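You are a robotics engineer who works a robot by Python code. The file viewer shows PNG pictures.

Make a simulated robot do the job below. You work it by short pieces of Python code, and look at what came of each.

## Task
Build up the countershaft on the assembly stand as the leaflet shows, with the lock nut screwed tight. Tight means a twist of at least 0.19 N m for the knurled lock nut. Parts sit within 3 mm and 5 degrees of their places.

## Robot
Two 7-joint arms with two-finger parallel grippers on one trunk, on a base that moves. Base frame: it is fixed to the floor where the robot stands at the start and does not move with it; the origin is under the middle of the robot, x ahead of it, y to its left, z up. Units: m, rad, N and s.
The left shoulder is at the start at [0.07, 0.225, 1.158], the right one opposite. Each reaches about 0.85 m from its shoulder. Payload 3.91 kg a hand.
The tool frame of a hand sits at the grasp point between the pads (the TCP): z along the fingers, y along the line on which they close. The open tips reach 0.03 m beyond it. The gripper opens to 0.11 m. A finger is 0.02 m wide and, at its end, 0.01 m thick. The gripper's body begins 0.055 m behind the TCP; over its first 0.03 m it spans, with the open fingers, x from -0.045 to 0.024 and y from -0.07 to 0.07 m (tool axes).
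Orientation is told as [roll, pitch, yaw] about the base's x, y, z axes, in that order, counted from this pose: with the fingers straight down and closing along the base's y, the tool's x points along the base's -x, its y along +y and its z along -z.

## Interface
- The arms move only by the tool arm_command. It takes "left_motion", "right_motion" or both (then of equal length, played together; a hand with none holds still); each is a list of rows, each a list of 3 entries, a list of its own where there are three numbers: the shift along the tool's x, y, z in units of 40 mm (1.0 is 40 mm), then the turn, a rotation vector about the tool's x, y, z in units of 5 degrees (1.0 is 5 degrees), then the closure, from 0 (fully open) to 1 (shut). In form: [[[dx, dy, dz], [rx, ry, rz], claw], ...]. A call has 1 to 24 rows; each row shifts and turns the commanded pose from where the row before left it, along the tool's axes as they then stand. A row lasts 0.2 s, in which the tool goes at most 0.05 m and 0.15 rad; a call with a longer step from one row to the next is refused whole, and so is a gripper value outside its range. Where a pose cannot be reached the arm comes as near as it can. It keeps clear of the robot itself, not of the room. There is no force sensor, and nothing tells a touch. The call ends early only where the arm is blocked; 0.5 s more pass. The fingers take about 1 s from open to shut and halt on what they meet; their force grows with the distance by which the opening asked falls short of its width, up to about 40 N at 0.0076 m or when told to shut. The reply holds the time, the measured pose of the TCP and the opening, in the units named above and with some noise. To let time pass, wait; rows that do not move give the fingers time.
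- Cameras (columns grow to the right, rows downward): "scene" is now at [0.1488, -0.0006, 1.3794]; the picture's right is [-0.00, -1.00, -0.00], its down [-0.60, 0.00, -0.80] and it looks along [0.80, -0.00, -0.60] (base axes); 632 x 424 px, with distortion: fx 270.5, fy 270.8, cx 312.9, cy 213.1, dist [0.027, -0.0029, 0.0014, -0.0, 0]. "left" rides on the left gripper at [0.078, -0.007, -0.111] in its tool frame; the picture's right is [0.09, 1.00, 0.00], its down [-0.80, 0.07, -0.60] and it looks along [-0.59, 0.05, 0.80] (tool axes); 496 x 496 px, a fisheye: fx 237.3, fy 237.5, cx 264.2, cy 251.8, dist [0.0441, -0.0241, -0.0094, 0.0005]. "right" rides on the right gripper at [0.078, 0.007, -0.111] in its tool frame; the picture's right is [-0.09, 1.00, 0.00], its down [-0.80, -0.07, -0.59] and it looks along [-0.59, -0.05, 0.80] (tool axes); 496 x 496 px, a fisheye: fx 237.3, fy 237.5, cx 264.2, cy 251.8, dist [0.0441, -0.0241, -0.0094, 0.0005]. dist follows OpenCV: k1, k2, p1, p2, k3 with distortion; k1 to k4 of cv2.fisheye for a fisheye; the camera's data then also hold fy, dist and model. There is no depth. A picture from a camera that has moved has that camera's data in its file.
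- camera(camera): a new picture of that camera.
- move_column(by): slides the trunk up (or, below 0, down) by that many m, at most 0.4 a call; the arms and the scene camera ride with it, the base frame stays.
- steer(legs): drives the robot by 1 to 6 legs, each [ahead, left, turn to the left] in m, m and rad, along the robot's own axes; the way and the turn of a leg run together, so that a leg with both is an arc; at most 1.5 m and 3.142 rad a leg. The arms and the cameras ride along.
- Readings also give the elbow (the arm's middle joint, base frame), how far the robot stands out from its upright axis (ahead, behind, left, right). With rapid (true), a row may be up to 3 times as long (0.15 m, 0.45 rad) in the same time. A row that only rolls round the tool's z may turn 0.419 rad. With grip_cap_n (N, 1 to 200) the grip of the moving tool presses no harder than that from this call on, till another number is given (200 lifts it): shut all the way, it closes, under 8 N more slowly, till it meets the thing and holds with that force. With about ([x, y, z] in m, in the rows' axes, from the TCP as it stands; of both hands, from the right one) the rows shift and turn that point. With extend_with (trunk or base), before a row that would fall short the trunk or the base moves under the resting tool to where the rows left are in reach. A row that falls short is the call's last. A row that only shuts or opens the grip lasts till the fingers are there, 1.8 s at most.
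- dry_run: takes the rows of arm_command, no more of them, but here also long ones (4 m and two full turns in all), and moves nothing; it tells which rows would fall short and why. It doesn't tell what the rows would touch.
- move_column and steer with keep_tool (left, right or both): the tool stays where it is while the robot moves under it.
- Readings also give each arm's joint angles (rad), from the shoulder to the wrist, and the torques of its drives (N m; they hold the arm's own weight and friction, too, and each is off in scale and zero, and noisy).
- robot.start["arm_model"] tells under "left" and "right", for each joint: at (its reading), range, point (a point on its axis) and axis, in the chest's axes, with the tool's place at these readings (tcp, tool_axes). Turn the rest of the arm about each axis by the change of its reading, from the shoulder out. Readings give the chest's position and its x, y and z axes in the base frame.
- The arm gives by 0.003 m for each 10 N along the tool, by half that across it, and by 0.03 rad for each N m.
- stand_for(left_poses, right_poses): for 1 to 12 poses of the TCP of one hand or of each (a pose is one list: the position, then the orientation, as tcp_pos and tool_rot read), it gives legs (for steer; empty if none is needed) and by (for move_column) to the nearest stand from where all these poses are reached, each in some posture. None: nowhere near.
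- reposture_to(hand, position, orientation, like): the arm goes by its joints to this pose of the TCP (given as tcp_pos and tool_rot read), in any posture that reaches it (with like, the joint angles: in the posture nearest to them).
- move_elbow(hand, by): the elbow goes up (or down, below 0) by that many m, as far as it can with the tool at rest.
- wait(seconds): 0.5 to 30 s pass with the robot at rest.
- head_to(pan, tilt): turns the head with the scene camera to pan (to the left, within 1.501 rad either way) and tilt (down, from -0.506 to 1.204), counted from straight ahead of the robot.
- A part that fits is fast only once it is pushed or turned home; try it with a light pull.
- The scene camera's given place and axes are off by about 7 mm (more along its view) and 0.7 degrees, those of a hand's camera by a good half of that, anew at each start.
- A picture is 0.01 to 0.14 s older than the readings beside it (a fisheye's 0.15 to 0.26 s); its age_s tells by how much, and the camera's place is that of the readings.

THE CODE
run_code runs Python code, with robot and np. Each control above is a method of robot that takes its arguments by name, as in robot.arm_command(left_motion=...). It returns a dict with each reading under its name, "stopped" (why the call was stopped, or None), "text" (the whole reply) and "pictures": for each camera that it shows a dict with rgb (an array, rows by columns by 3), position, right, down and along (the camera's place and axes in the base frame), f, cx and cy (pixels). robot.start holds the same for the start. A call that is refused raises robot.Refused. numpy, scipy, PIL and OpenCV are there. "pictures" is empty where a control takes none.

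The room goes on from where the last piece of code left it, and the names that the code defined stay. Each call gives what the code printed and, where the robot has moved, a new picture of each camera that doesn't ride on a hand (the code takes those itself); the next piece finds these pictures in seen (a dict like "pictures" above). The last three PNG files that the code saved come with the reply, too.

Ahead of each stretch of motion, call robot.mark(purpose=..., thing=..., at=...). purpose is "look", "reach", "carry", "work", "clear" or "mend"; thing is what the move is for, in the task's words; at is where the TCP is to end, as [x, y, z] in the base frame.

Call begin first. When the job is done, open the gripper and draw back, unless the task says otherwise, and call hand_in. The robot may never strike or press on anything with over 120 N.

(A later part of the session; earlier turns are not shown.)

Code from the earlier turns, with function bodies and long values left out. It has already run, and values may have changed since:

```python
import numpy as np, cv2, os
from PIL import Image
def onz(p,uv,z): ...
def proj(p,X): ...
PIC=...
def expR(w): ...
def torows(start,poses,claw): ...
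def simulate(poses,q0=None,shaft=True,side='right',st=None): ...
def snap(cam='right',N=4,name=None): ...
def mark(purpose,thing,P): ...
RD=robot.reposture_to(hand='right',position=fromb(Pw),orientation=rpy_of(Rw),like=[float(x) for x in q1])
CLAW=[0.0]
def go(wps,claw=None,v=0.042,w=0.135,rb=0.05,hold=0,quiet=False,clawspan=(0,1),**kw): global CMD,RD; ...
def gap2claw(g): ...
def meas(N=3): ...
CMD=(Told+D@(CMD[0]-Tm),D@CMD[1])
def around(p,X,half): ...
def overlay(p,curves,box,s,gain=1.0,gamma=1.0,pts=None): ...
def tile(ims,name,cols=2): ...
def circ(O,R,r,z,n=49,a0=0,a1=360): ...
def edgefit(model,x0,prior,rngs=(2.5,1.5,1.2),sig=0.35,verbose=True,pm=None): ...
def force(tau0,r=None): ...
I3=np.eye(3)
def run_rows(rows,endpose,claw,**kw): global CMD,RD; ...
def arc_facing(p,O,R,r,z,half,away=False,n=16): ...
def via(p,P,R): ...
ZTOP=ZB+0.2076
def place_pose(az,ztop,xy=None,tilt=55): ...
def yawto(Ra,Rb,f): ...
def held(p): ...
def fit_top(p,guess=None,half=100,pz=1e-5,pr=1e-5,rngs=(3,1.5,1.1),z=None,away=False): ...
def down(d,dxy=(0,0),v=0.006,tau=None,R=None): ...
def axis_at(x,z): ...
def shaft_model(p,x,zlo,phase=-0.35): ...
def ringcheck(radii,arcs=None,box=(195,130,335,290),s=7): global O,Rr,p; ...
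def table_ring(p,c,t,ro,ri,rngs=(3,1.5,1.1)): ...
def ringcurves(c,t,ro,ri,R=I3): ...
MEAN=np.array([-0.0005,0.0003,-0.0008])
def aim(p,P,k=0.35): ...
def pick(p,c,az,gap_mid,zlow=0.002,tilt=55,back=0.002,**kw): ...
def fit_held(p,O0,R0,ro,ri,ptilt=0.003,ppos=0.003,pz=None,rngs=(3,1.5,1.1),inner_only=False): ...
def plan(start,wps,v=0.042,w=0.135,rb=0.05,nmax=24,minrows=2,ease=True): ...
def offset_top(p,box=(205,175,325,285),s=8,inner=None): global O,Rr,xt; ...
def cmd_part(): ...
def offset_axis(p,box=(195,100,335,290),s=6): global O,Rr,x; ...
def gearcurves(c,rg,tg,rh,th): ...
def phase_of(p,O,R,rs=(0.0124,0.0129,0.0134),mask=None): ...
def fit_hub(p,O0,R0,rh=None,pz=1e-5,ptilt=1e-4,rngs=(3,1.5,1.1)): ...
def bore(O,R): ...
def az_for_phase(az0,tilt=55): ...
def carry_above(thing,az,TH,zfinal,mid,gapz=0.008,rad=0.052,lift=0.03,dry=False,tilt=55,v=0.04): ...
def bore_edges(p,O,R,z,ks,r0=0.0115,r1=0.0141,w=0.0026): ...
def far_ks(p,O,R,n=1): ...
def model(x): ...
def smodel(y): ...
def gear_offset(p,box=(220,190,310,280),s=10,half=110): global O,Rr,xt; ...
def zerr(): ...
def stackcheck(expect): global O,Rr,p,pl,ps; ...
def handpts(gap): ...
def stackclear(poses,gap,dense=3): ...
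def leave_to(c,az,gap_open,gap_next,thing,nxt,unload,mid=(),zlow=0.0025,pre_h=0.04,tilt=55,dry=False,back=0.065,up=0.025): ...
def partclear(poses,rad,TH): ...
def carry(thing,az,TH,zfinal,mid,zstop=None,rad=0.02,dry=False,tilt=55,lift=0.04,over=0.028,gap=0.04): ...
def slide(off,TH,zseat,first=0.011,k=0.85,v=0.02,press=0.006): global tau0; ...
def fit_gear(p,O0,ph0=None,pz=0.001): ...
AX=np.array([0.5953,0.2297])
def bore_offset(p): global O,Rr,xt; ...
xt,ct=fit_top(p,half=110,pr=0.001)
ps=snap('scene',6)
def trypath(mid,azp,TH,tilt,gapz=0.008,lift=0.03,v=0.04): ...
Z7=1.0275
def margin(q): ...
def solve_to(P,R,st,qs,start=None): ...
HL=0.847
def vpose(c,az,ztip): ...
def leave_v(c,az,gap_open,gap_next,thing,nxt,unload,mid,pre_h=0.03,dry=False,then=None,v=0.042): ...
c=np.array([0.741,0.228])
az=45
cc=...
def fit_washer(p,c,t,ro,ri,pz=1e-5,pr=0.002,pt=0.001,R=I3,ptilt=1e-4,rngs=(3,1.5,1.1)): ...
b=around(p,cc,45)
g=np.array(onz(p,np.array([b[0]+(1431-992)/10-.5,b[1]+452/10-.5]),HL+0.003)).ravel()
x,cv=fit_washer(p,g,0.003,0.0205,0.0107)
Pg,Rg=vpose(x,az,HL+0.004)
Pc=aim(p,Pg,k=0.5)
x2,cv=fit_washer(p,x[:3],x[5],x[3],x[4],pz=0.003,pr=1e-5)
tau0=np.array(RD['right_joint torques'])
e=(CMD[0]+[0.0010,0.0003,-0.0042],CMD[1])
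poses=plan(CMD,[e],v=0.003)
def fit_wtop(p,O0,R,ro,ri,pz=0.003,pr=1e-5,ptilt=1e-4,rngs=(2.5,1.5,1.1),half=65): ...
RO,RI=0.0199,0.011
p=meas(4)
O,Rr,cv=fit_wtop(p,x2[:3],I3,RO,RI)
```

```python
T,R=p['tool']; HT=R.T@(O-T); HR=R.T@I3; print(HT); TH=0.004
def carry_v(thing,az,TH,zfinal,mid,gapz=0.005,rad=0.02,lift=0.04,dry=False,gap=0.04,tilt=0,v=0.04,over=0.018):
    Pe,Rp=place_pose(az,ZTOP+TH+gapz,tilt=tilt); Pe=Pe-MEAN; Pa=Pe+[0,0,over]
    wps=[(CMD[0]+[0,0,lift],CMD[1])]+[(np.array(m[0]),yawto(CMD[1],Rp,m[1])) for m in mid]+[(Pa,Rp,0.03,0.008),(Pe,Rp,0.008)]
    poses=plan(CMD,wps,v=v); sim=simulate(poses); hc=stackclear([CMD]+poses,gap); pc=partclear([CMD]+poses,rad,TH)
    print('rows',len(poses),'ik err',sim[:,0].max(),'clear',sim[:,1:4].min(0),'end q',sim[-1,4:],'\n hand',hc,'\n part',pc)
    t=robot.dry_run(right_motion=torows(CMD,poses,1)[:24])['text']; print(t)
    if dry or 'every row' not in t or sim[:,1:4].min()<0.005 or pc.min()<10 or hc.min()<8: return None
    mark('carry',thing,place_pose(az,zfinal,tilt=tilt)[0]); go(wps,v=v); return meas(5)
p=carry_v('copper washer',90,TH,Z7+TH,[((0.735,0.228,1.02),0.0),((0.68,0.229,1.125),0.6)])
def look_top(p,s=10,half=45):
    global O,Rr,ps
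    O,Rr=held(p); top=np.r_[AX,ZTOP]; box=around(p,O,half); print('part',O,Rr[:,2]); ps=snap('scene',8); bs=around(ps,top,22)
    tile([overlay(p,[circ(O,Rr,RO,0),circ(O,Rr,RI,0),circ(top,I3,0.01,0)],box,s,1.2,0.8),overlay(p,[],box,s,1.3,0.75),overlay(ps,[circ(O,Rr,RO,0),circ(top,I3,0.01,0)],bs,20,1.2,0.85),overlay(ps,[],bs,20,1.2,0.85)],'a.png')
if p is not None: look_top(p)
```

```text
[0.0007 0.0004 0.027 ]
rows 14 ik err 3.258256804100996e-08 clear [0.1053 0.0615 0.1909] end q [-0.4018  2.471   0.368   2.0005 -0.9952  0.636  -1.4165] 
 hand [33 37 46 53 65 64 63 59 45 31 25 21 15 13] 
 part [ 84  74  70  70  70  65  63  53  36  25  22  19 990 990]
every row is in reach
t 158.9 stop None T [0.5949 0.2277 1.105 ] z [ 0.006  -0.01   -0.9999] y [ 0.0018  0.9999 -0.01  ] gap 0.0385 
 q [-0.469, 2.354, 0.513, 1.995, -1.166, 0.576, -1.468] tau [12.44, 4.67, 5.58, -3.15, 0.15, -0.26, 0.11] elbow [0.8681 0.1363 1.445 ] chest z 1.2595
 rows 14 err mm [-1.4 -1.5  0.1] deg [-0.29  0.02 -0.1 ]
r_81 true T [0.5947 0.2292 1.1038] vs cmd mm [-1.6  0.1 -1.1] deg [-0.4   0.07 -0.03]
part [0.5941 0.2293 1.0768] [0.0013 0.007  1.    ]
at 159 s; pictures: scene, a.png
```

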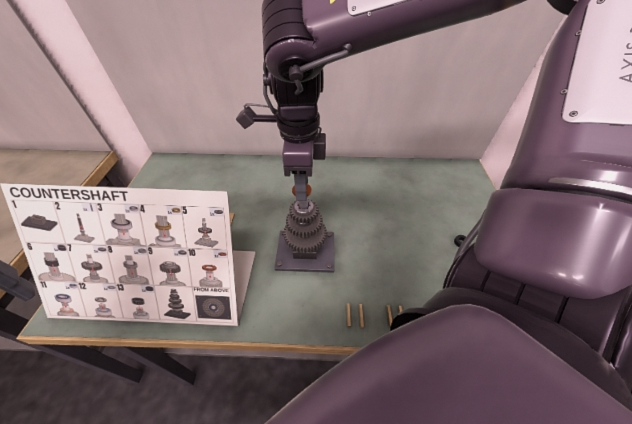

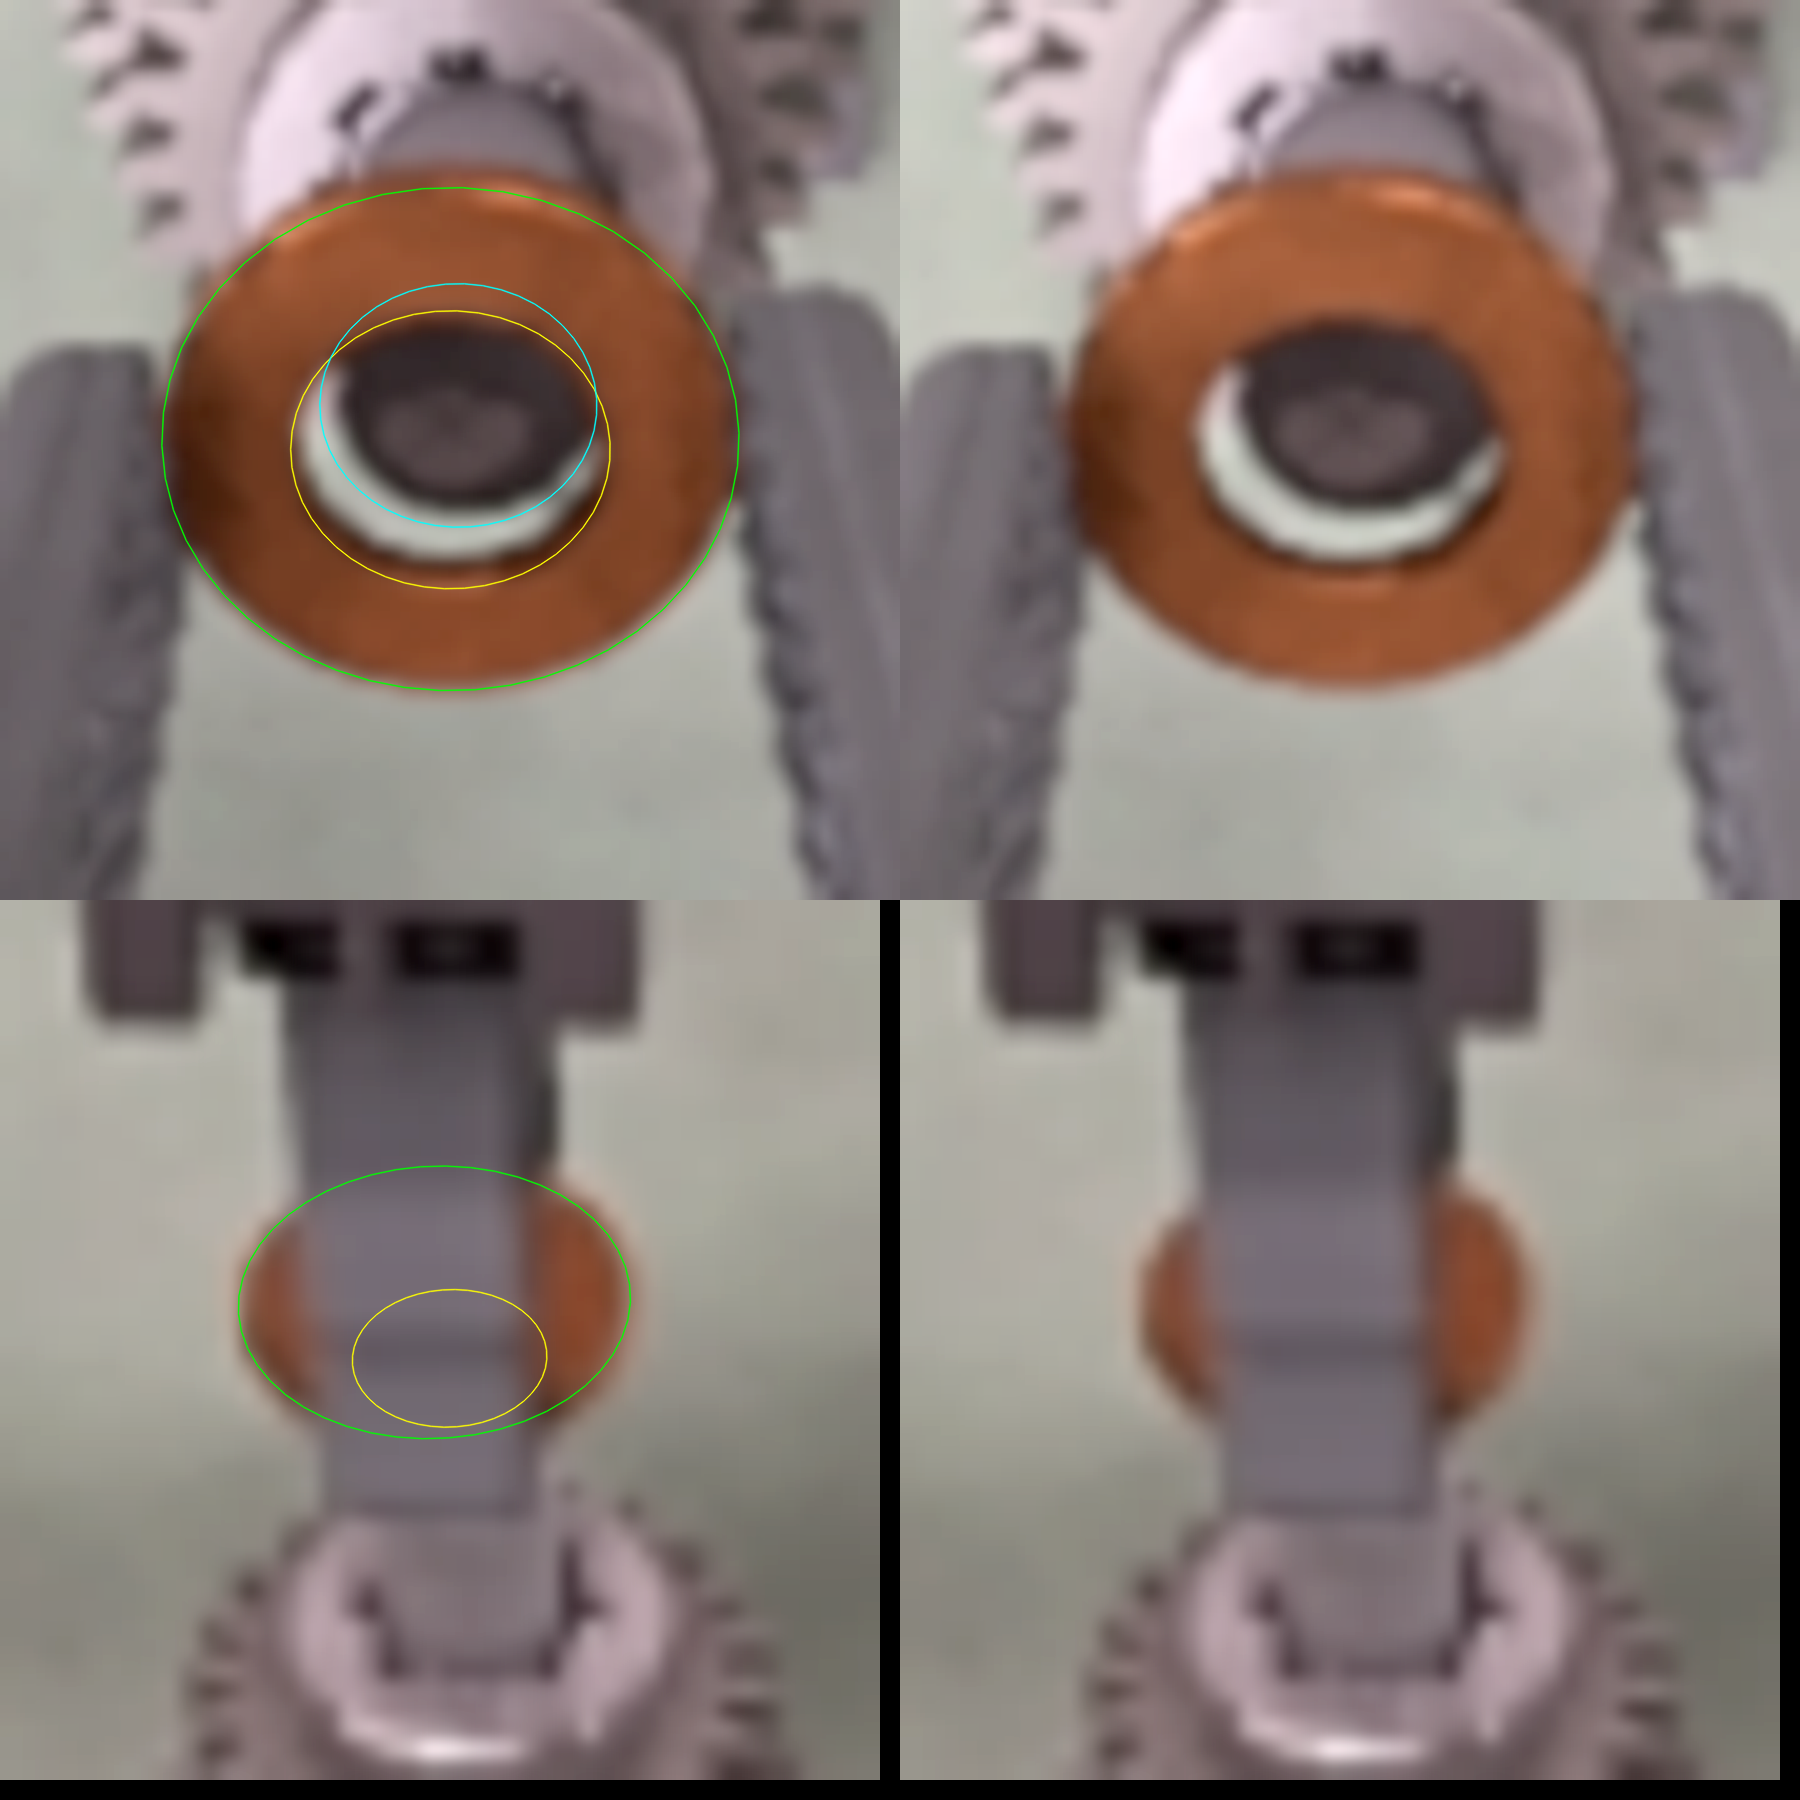

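```python
def arcs_at(O,r,angs,w,n=12): return [circ(np.array(O),I3,r,0,n,a-w,a+w) for a in angs]
def scene_u(ps,O,r,angs=(0,180),w=35,pn=0.003,verbose=False):
    def model(x): return [(ps,cv) for cv in arcs_at([x[0],x[1],O[2]],x[2],angs,w)]
    x,sd=edgefit(model,np.r_[O[:2],r],[.003,pn,.001],rngs=(1.5,1.1,1.0),verbose=verbose); return x,[e[1] for e in model(x)]
def offset_v(p,ps,zh,rh,half=75,dz=-0.002,rr=None):
    global O,Rr,xt
    O,Rr=held(p)
    xt,ct=fit_top(p,half=half,away=True,rngs=(3,1.5,1.1)); xr,_=fit_top(p,half=half,away=True,rngs=(3,1.5,1.1),pr=0.001,guess=xt[:3])
    def model(x): return [(p,arc_facing(p,x[:3],I3,x[3],0,85,False,30))]
    xh,sd=edgefit(model,np.r_[xt[:2],zh,rh],[.003,.003,1e-5,.0005],rngs=(3,1.5,1.1))
    print('hand cam: top',xt,'free r',xr,'hub',xh); print(' part - top mm',(O[:2]-xt[:2])*1e3,' part - hub',(O[:2]-xh[:2])*1e3)
    a,ca=scene_u(ps,O+[0,0,dz],RO); b,cb=scene_u(ps,np.r_[AX,zh],rh,w=30)
    print('scene: part',a,'hub',b,'du mm',(a[0]-b[0])*1e3)
    tile([overlay(p,[circ(O,Rr,RO,0),circ(O,Rr,RI,0),ct,model(xh)[0][1]],around(p,O+[0.008,0,0]*Rr[:,2]*0,60),8,1.2,0.8),overlay(ps,ca+cb,around(ps,np.r_[AX,1.05],22),20,1.2,0.85)],'a.png')
offset_v(p,ps,Z7,0.0208)
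```

```text
res -0.08/0.25(24)
res -0.00/0.08(24)
res 0.00/0.17(30)
hand cam: top [0.5941 0.2304 1.0681 0.01  ] free r [0.5952 0.2302 1.0681 0.0091] hub [0.595  0.231  1.0275 0.0201]
 part - top mm [ 0.0618 -1.0399]  part - hub [-0.9033 -1.7194]
scene: part [0.5939 0.231  0.0201] hub [0.5969 0.2309 0.0204] du mm -2.9258194940753324
at 159 s; pictures: a.png
```

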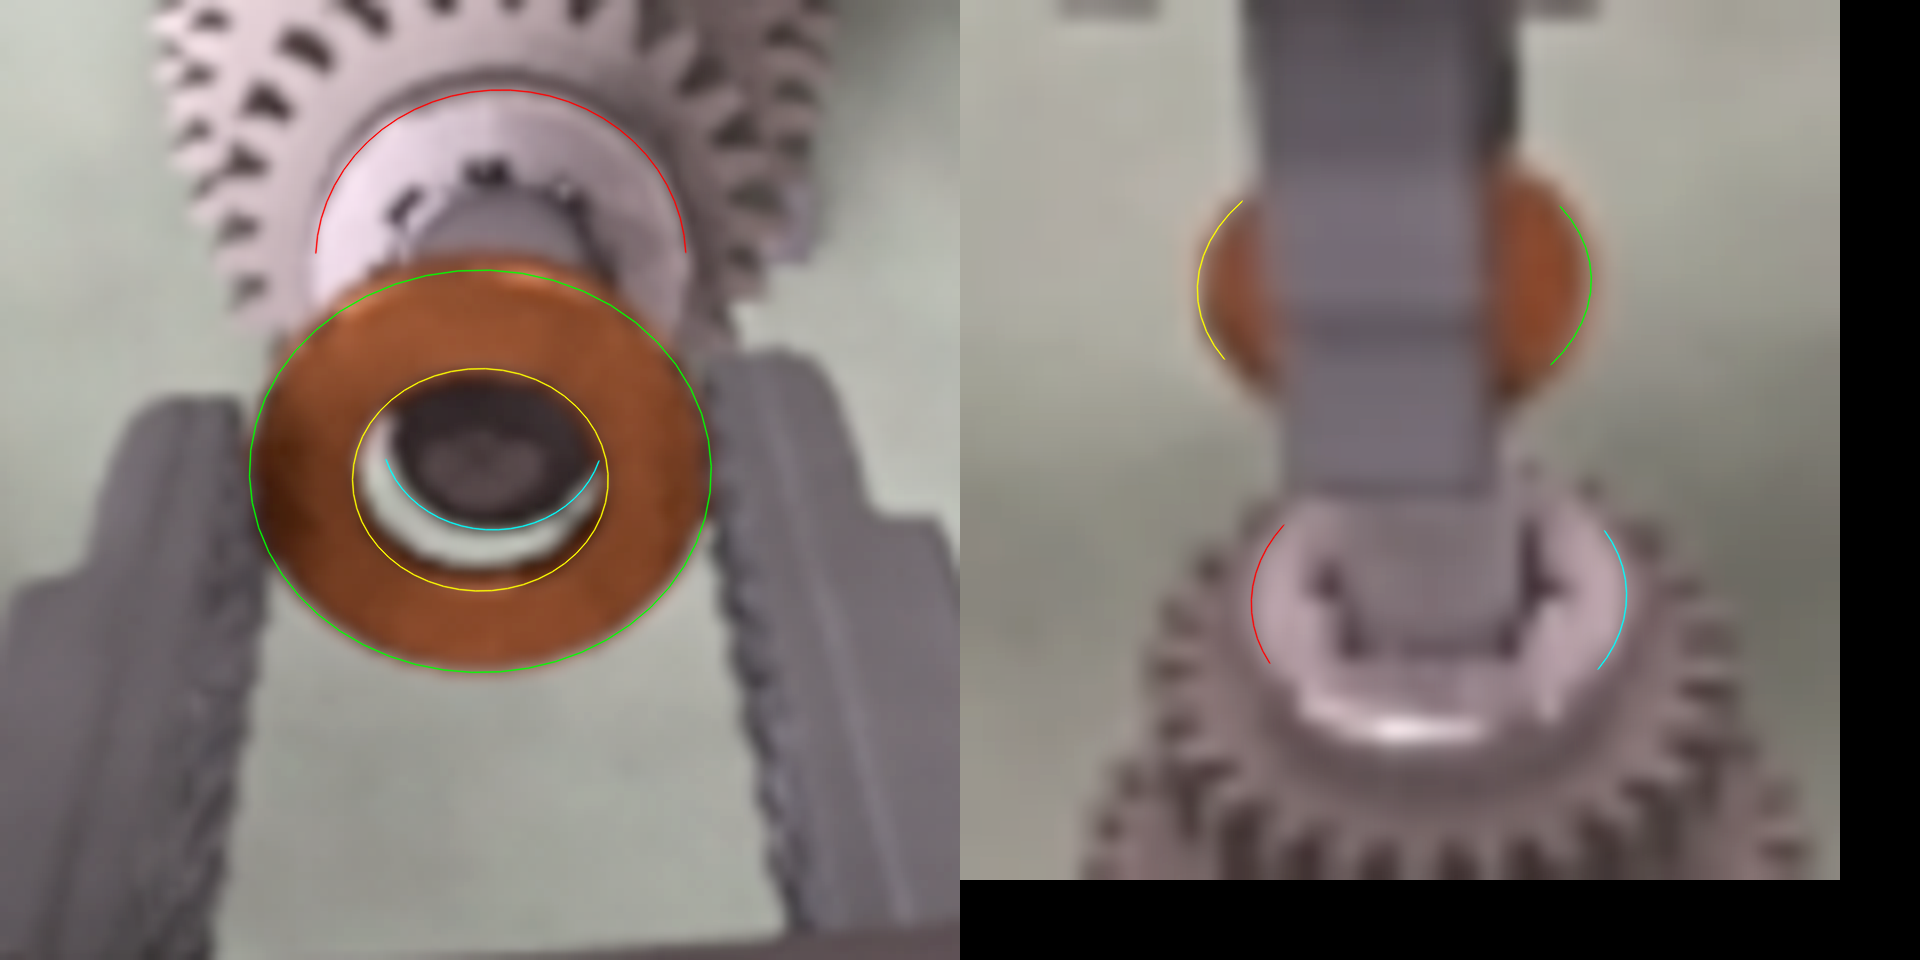

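```python
ims=[]
for k in ['s_56','s_67','s_70','s_76','s_82']:
    q=PIC[k]; out=[]; cvs=[]
    if k!='s_82':
        def model(x): return [(q,np.c_[np.full(8,x[0]+s*x[1]),np.full(8,0.2300),np.linspace(1.056,1.069,8)]) for s in(1,-1)]
        x,sd=edgefit(model,[0.596,0.01],[.003,.001],rngs=(1.5,1,1),verbose=False); out.append(('top',np.round(x,4))); cvs+=[e[1] for e in model(x)]
    # teeth rings by correlation with the first picture
    uv=proj(q,np.r_[AX,0.97]); print(k,out,'cam',np.round(q['position'] if 'position' in q else 0,4))
    ims.append(overlay(q,cvs+[circ(np.r_[0.5965,0.23,0.980],I3,0.042,0),circ(np.r_[0.5965,0.23,0.936],I3,0.052,0)],(275,178,335,258),8,1.2,0.85))
Image.fromarray(np.hstack(ims[1:])).save('a.png')
def shift(a,b,box):
    A=a['rgb'][box[1]:box[3],box[0]:box[2]].astype(np.float32).mean(2); B=b['rgb'][box[1]:box[3],box[0]:box[2]].astype(np.float32).mean(2)
    W=np.eye(2,3,dtype=np.float32); cc_,W=cv2.findTransformECC(A,B,W,cv2.MOTION_TRANSLATION,(3,100,1e-6),None,1); return np.round(W[:,2],2),round(cc_,3)
for k in ['s_56','s_67','s_76','s_82']:
    print(k,'vs s_70: mid gear front',shift(PIC['s_70'],PIC[k],(284,226,328,238)),'base',shift(PIC['s_70'],PIC[k],(270,250,340,276)))
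```

```text
s_56 [('top', array([0.5964, 0.0096]))] cam [ 0.6358 -0.1672  1.4616]
s_67 [('top', array([0.5955, 0.0086]))] cam [ 0.6357 -0.1687  1.4597]
s_70 [('top', array([0.5963, 0.01  ]))] cam [ 0.6366 -0.1673  1.4608]
s_76 [('top', array([0.5962, 0.0098]))] cam [ 0.6345 -0.1666  1.4606]
s_82 [] cam [ 0.6333 -0.1651  1.4608]
s_56 vs s_70: mid gear front (array([ 0.13, -0.04], dtype=float32), 0.702) base (array([0.33, 0.2 ], dtype=float32), 0.925)
s_67 vs s_70: mid gear front (array([ 0.27, -0.66], dtype=float32), 0.882) base (array([ 0.16, -0.42], dtype=float32), 0.939)
s_76 vs s_70: mid gear front (array([ 0.84, -0.09], dtype=float32), 0.845) base (array([0.45, 0.12], dtype=float32), 0.945)
s_82 vs s_70: mid gear front (array([0.79, 0.28], dtype=float32), 0.809) base (array([0.56, 0.39], dtype=float32), 0.875)
at 159 s; pictures: a.png
```

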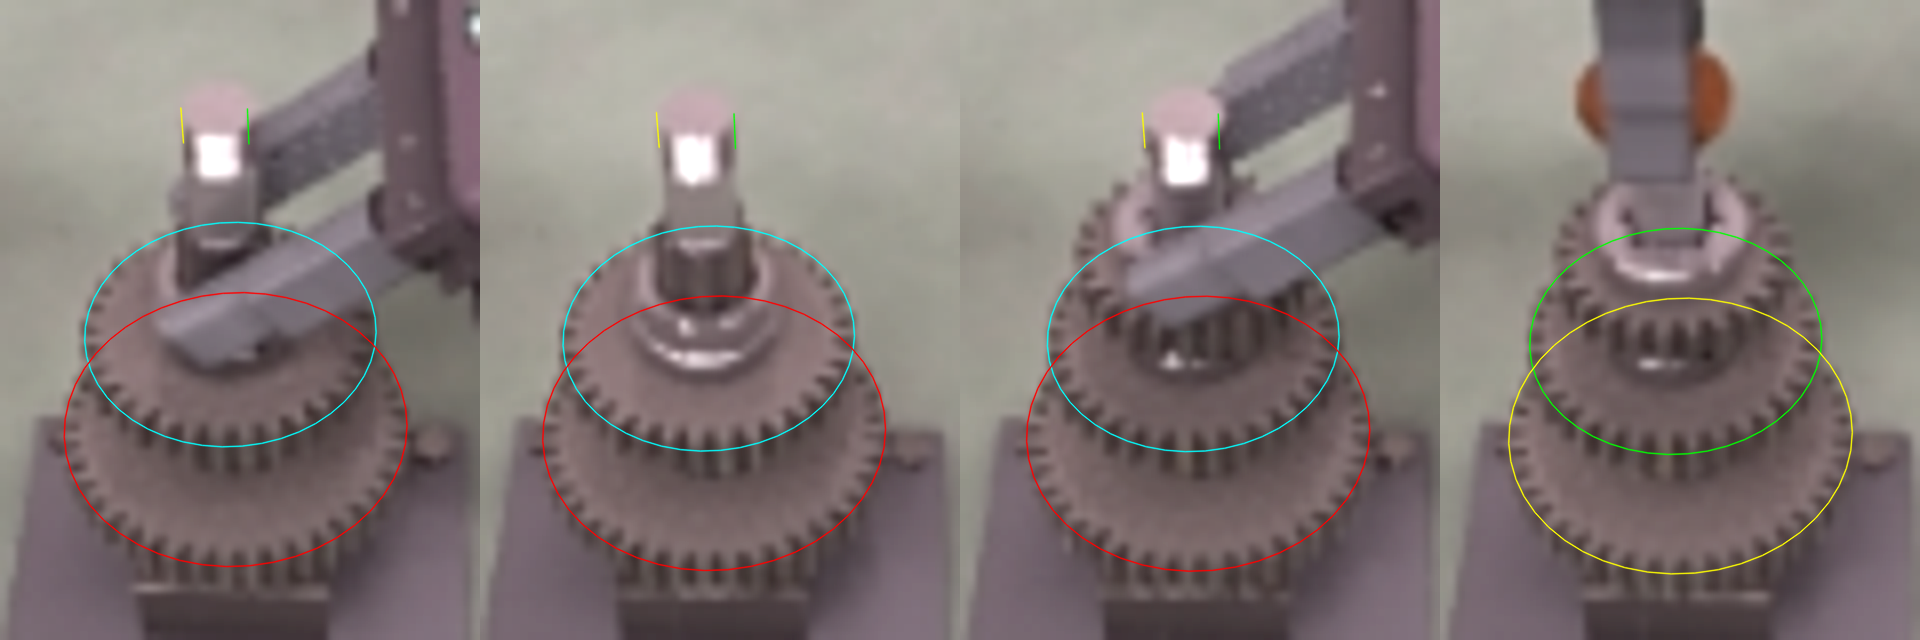

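```python
e=(CMD[0]+[0.0020,0.0008,-0.004],CMD[1]); go([e],v=0.003)
p=meas(5); ps=snap('scene',8); offset_v(p,ps,Z7,0.0208,half=85)
```

```text
t 159.7 stop None T [0.596  0.2286 1.1017] z [ 0.006  -0.011  -0.9999] y [ 0.0028  0.9999 -0.011 ] gap 0.0385 
 q [-0.476, 2.349, 0.506, 1.997, -1.157, 0.565, -1.466] tau [11.63, 4.64, 5.45, -3.26, 0.18, -0.27, 0.02] elbow [0.8691 0.1348 1.4461] chest z 1.2595
 rows 3 err mm [-2.3 -1.3  0.8] deg [-0.35  0.02 -0.16]
r_83 true T [0.5954 0.2293 1.0993] vs cmd mm [-2.9 -0.6 -1.6] deg [-0.33  0.02 -0.04]
res 0.07/0.40(20)
res 0.04/0.35(22)
res -0.00/0.20(30)
hand cam: top [0.5948 0.2309 1.0681 0.01  ] free r [0.5947 0.2309 1.0681 0.01  ] hub [0.5956 0.231  1.0275 0.0204]
 part - top mm [ 0.0806 -1.4919]  part - hub [-0.6993 -1.5374]
scene: part [0.5947 0.2323 0.02  ] hub [0.5966 0.2306 0.0208] du mm -1.852758132433019
at 160 s; pictures: scene, a.png
```

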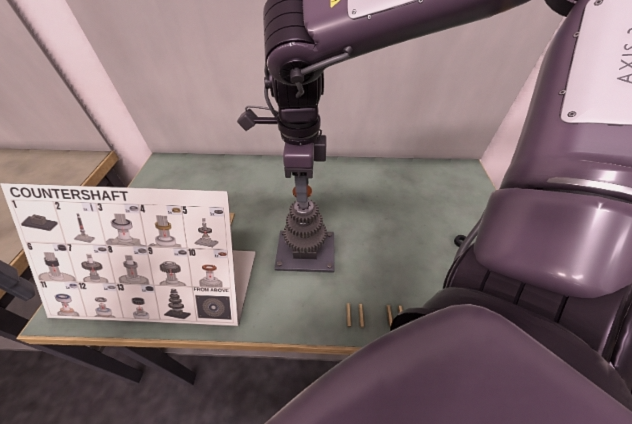

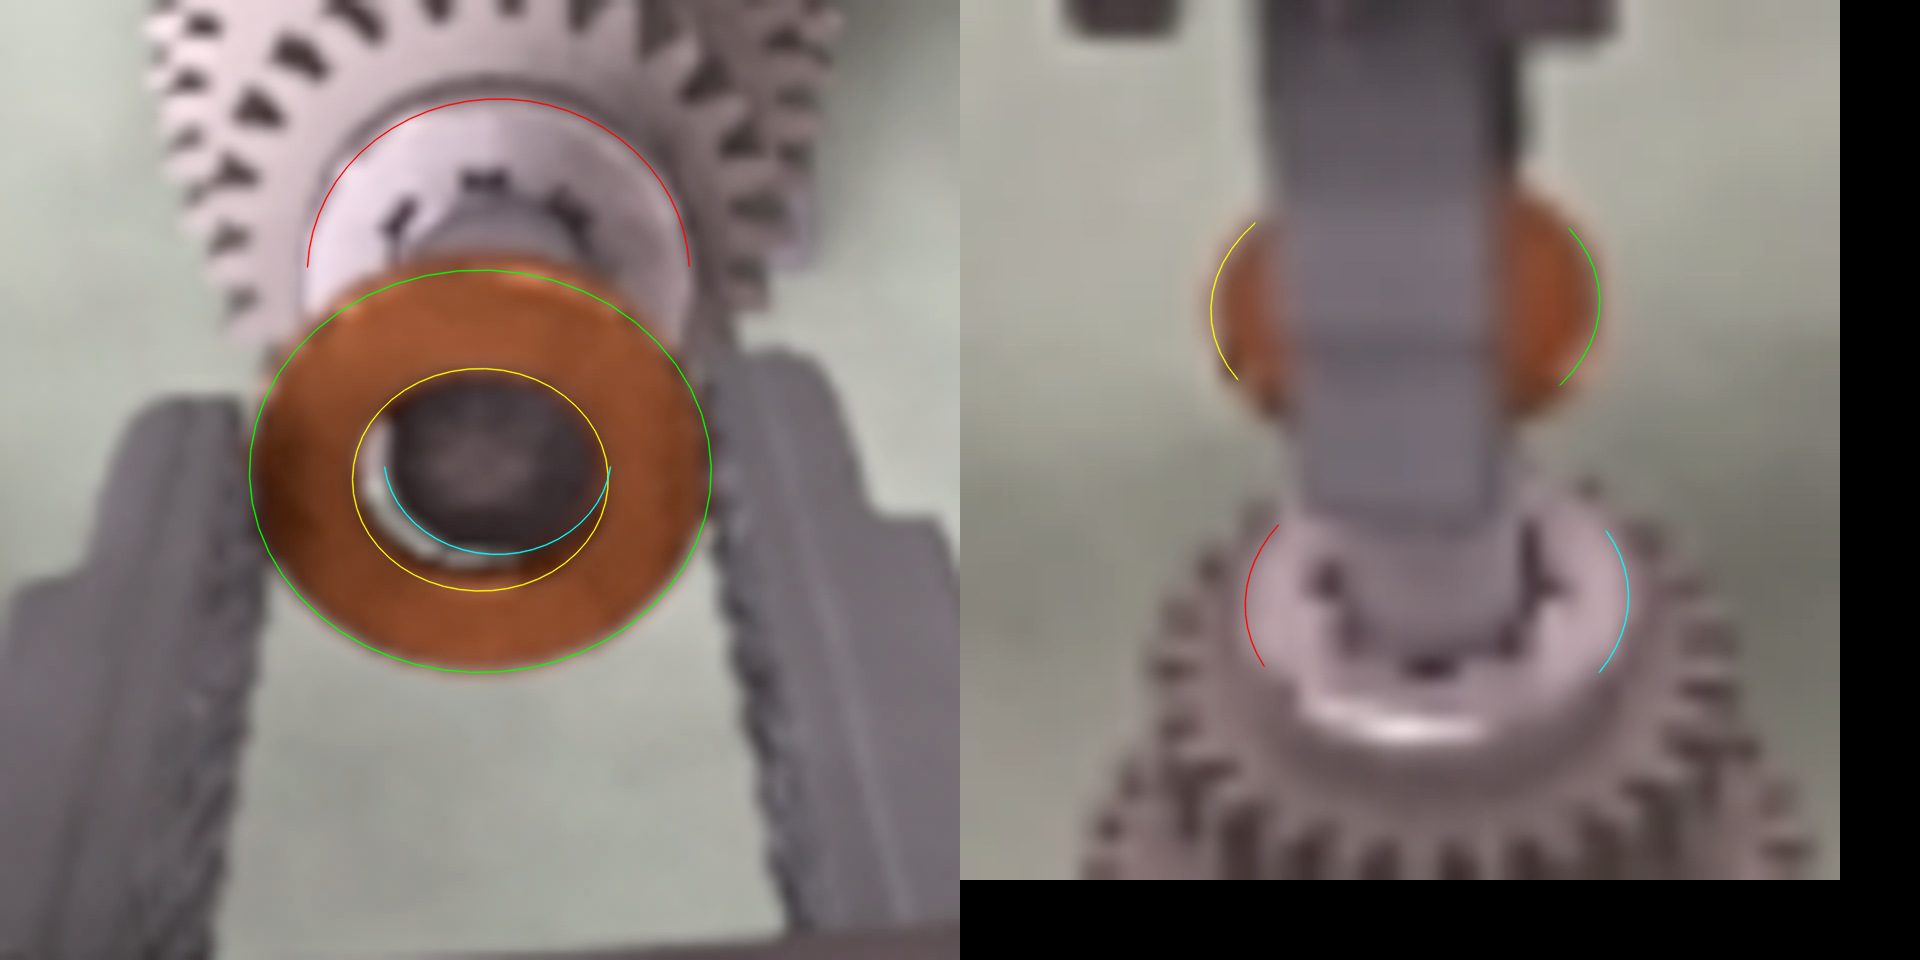

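```python
lag,F=down(0.007,(0.0011,0.0013),v=0.003)
p=meas(5); look_top(p)
```

```text
t 161.4 stop None T [0.599  0.2289 1.0944] z [ 0.006  -0.011  -0.9999] y [ 0.0028  0.9999 -0.011 ] gap 0.0385 
 q [-0.485, 2.34, 0.496, 2.0, -1.147, 0.55, -1.468] tau [11.79, 5.26, 5.52, -3.51, -0.07, -0.35, 0.08] elbow [0.8709 0.1399 1.4431] chest z 1.2595
 rows 5 err mm [-0.4 -2.3  0.5] deg [-0.35  0.02 -0.16]
 lag mm -0.3 F [ 0.  -0.3 -1.  -0.1  0.2  0.1]
r_85 true T [0.5975 0.2295 1.0924] vs cmd mm [-1.9 -1.7 -1.5] deg [-0.32  0.09 -0.08]
part [0.5969 0.2296 1.0654] [0.0017 0.0056 1.    ]
at 161 s; pictures: scene, a.png
```

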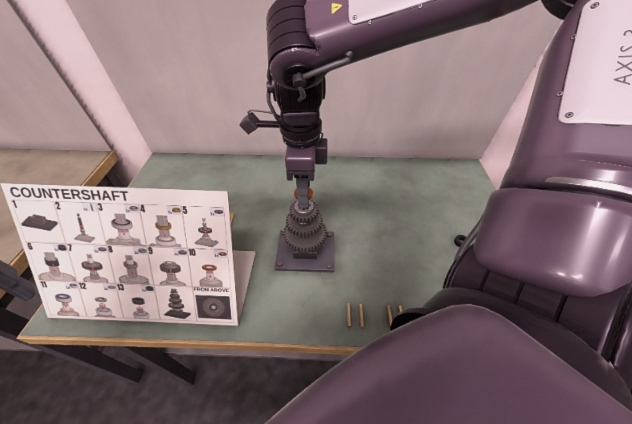

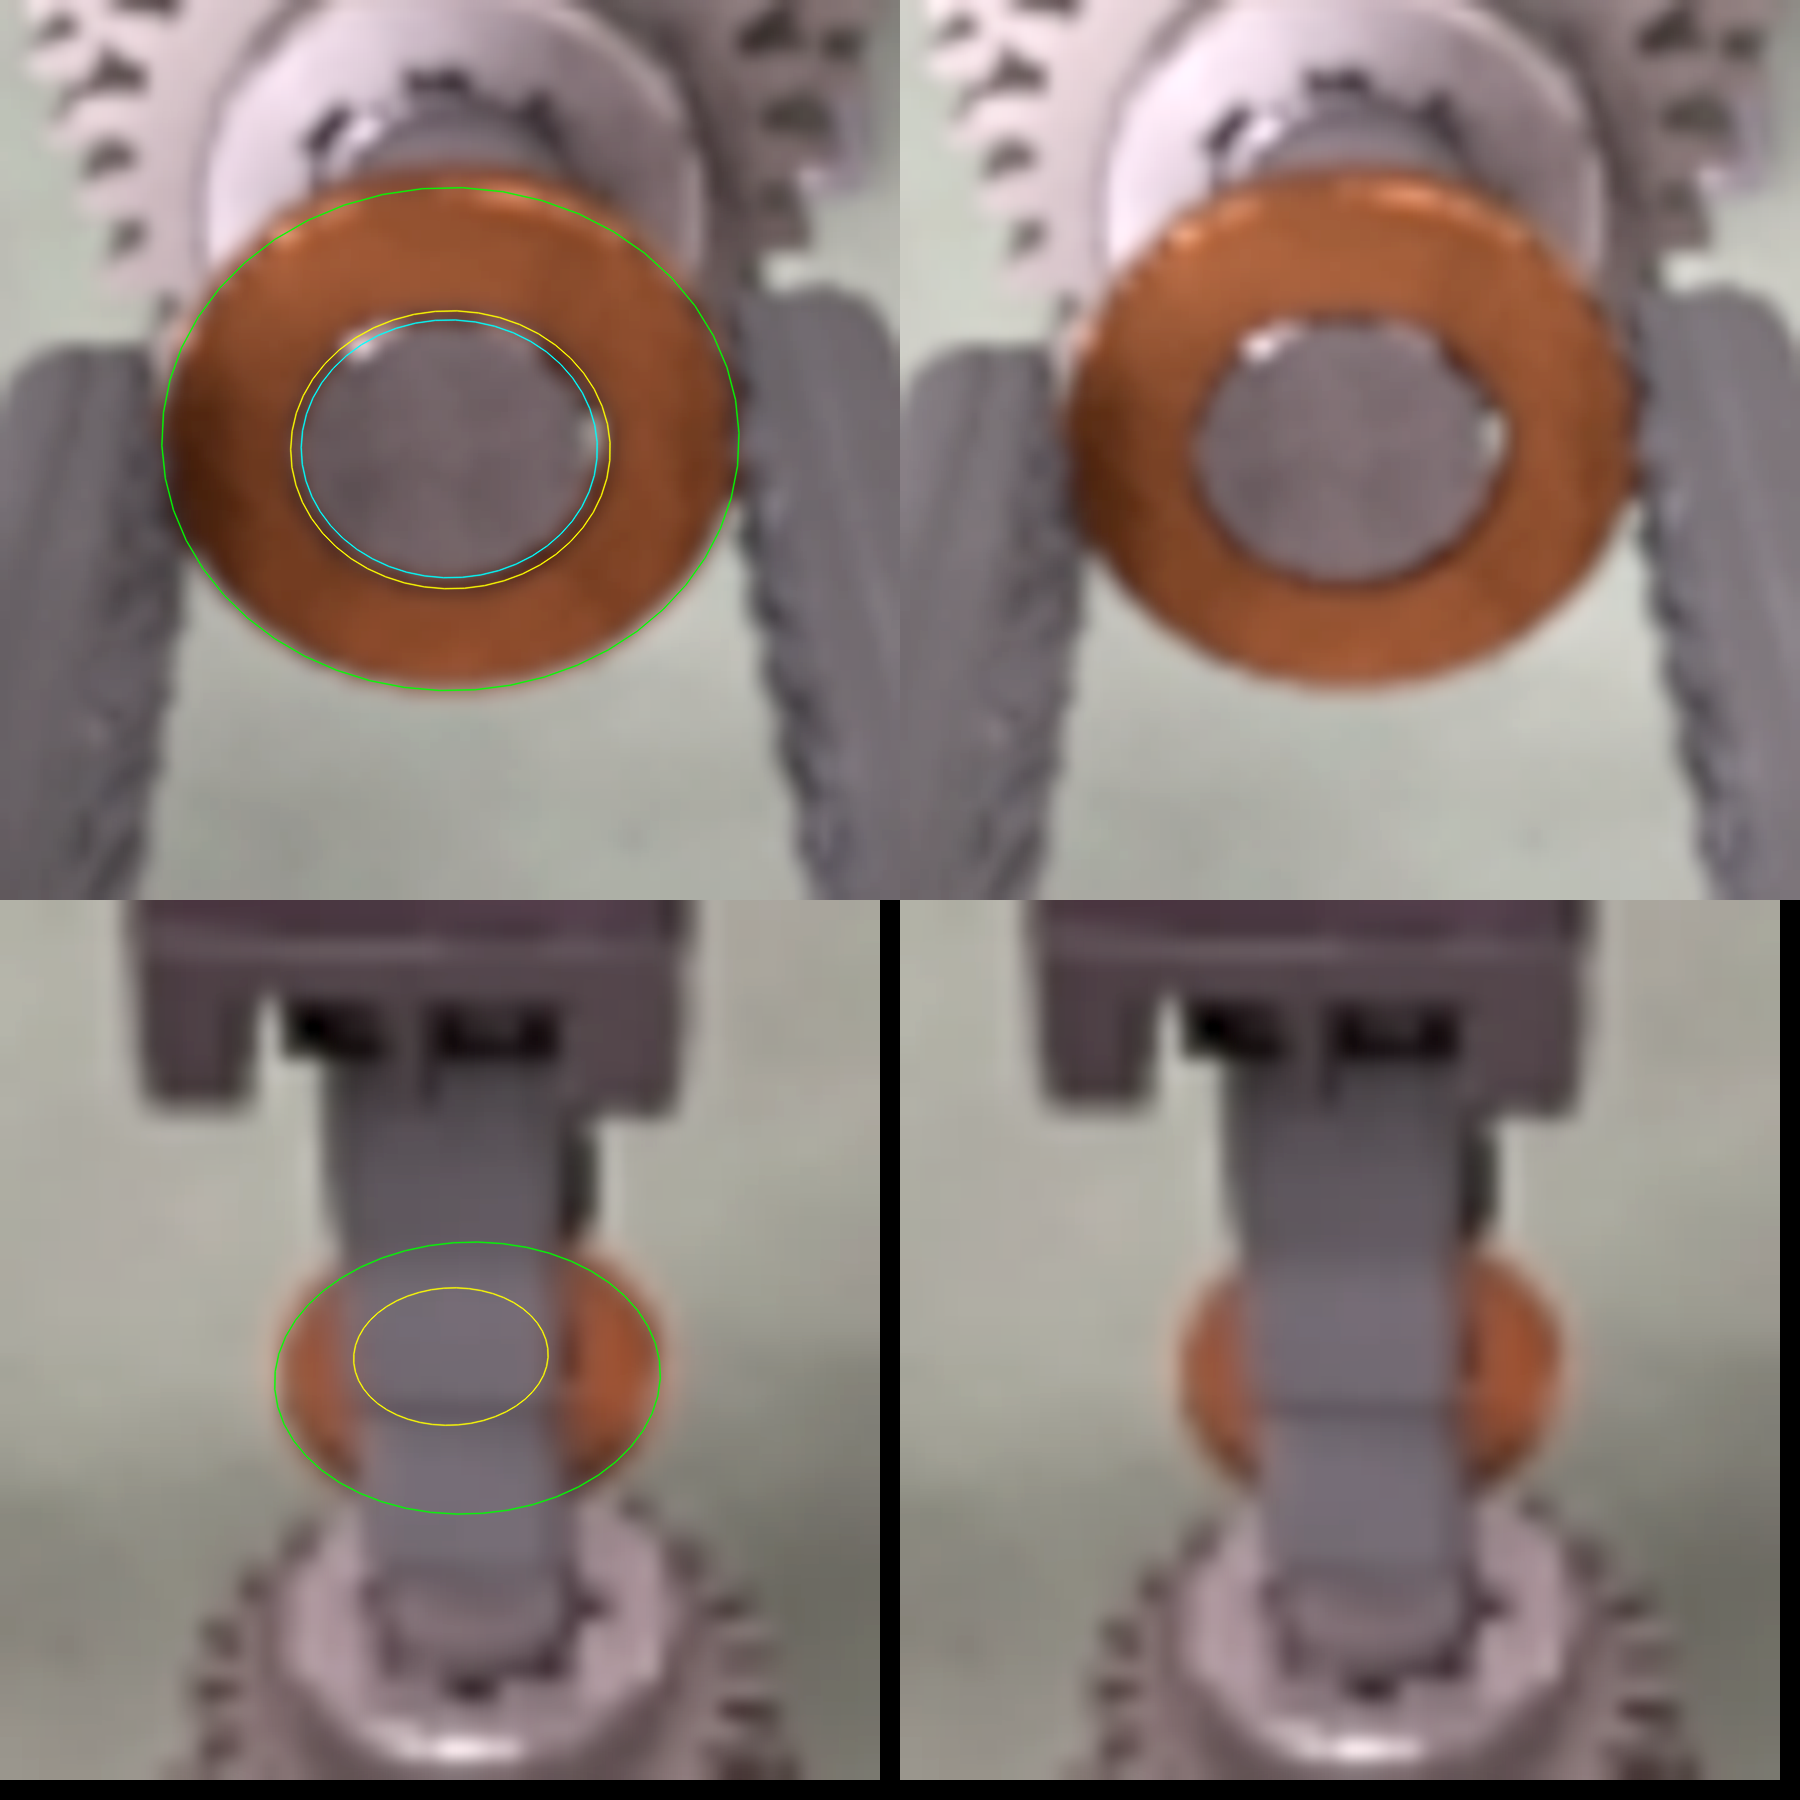

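```python
ZTV=1.0655; AXV=np.array([0.5967,0.2298]); CMDV=CMD[0].copy()
tau0=np.array(RD['right_joint torques'])
go([(CMD[0]+[0,0.0003,-0.033],CMD[1],0.012),(CMD[0]+[0,0.0003,-0.0385],CMD[1],0.003,0.002)],rb=0.002); print('F',np.round(force(tau0),1))
p=meas(4); O,Rr=held(p); print(O); ps=snap('scene',6); pl=snap('left',6)
tile([overlay(p,[circ(O,Rr,RO,0)],around(p,O,75),6,1.2,0.85),overlay(pl,[],(0,115,90,205),10,1.3,0.8),overlay(ps,[],(260,180,350,270),10,1.2,0.85)],'a.png')
```

```text
t 162.8 stop None T [0.5987 0.2294 1.061 ] z [ 0.005 -0.004 -1.   ] y [-0.0002  1.     -0.004 ] gap 0.0385 
 q [-0.564, 2.337, 0.478, 2.009, -1.079, 0.469, -1.443] tau [7.21, 4.64, 2.99, -2.06, 0.34, -0.73, 0.09] elbow [0.8598 0.1452 1.4304] chest z 1.2582
 rows 6 err mm [-0.8 -2.1  5.6] deg [0.06 0.08 0.01]
F [ 2.1 -1.1 13.6 -0.1  0.1  0. ]
r_87 true T [0.5966 0.2297 1.0617] vs cmd mm [-2.8 -1.8  6.3] deg [ 0.03  0.05 -0.16]
[0.5961 0.23   1.0347]
at 163 s; pictures: scene, a.png
```

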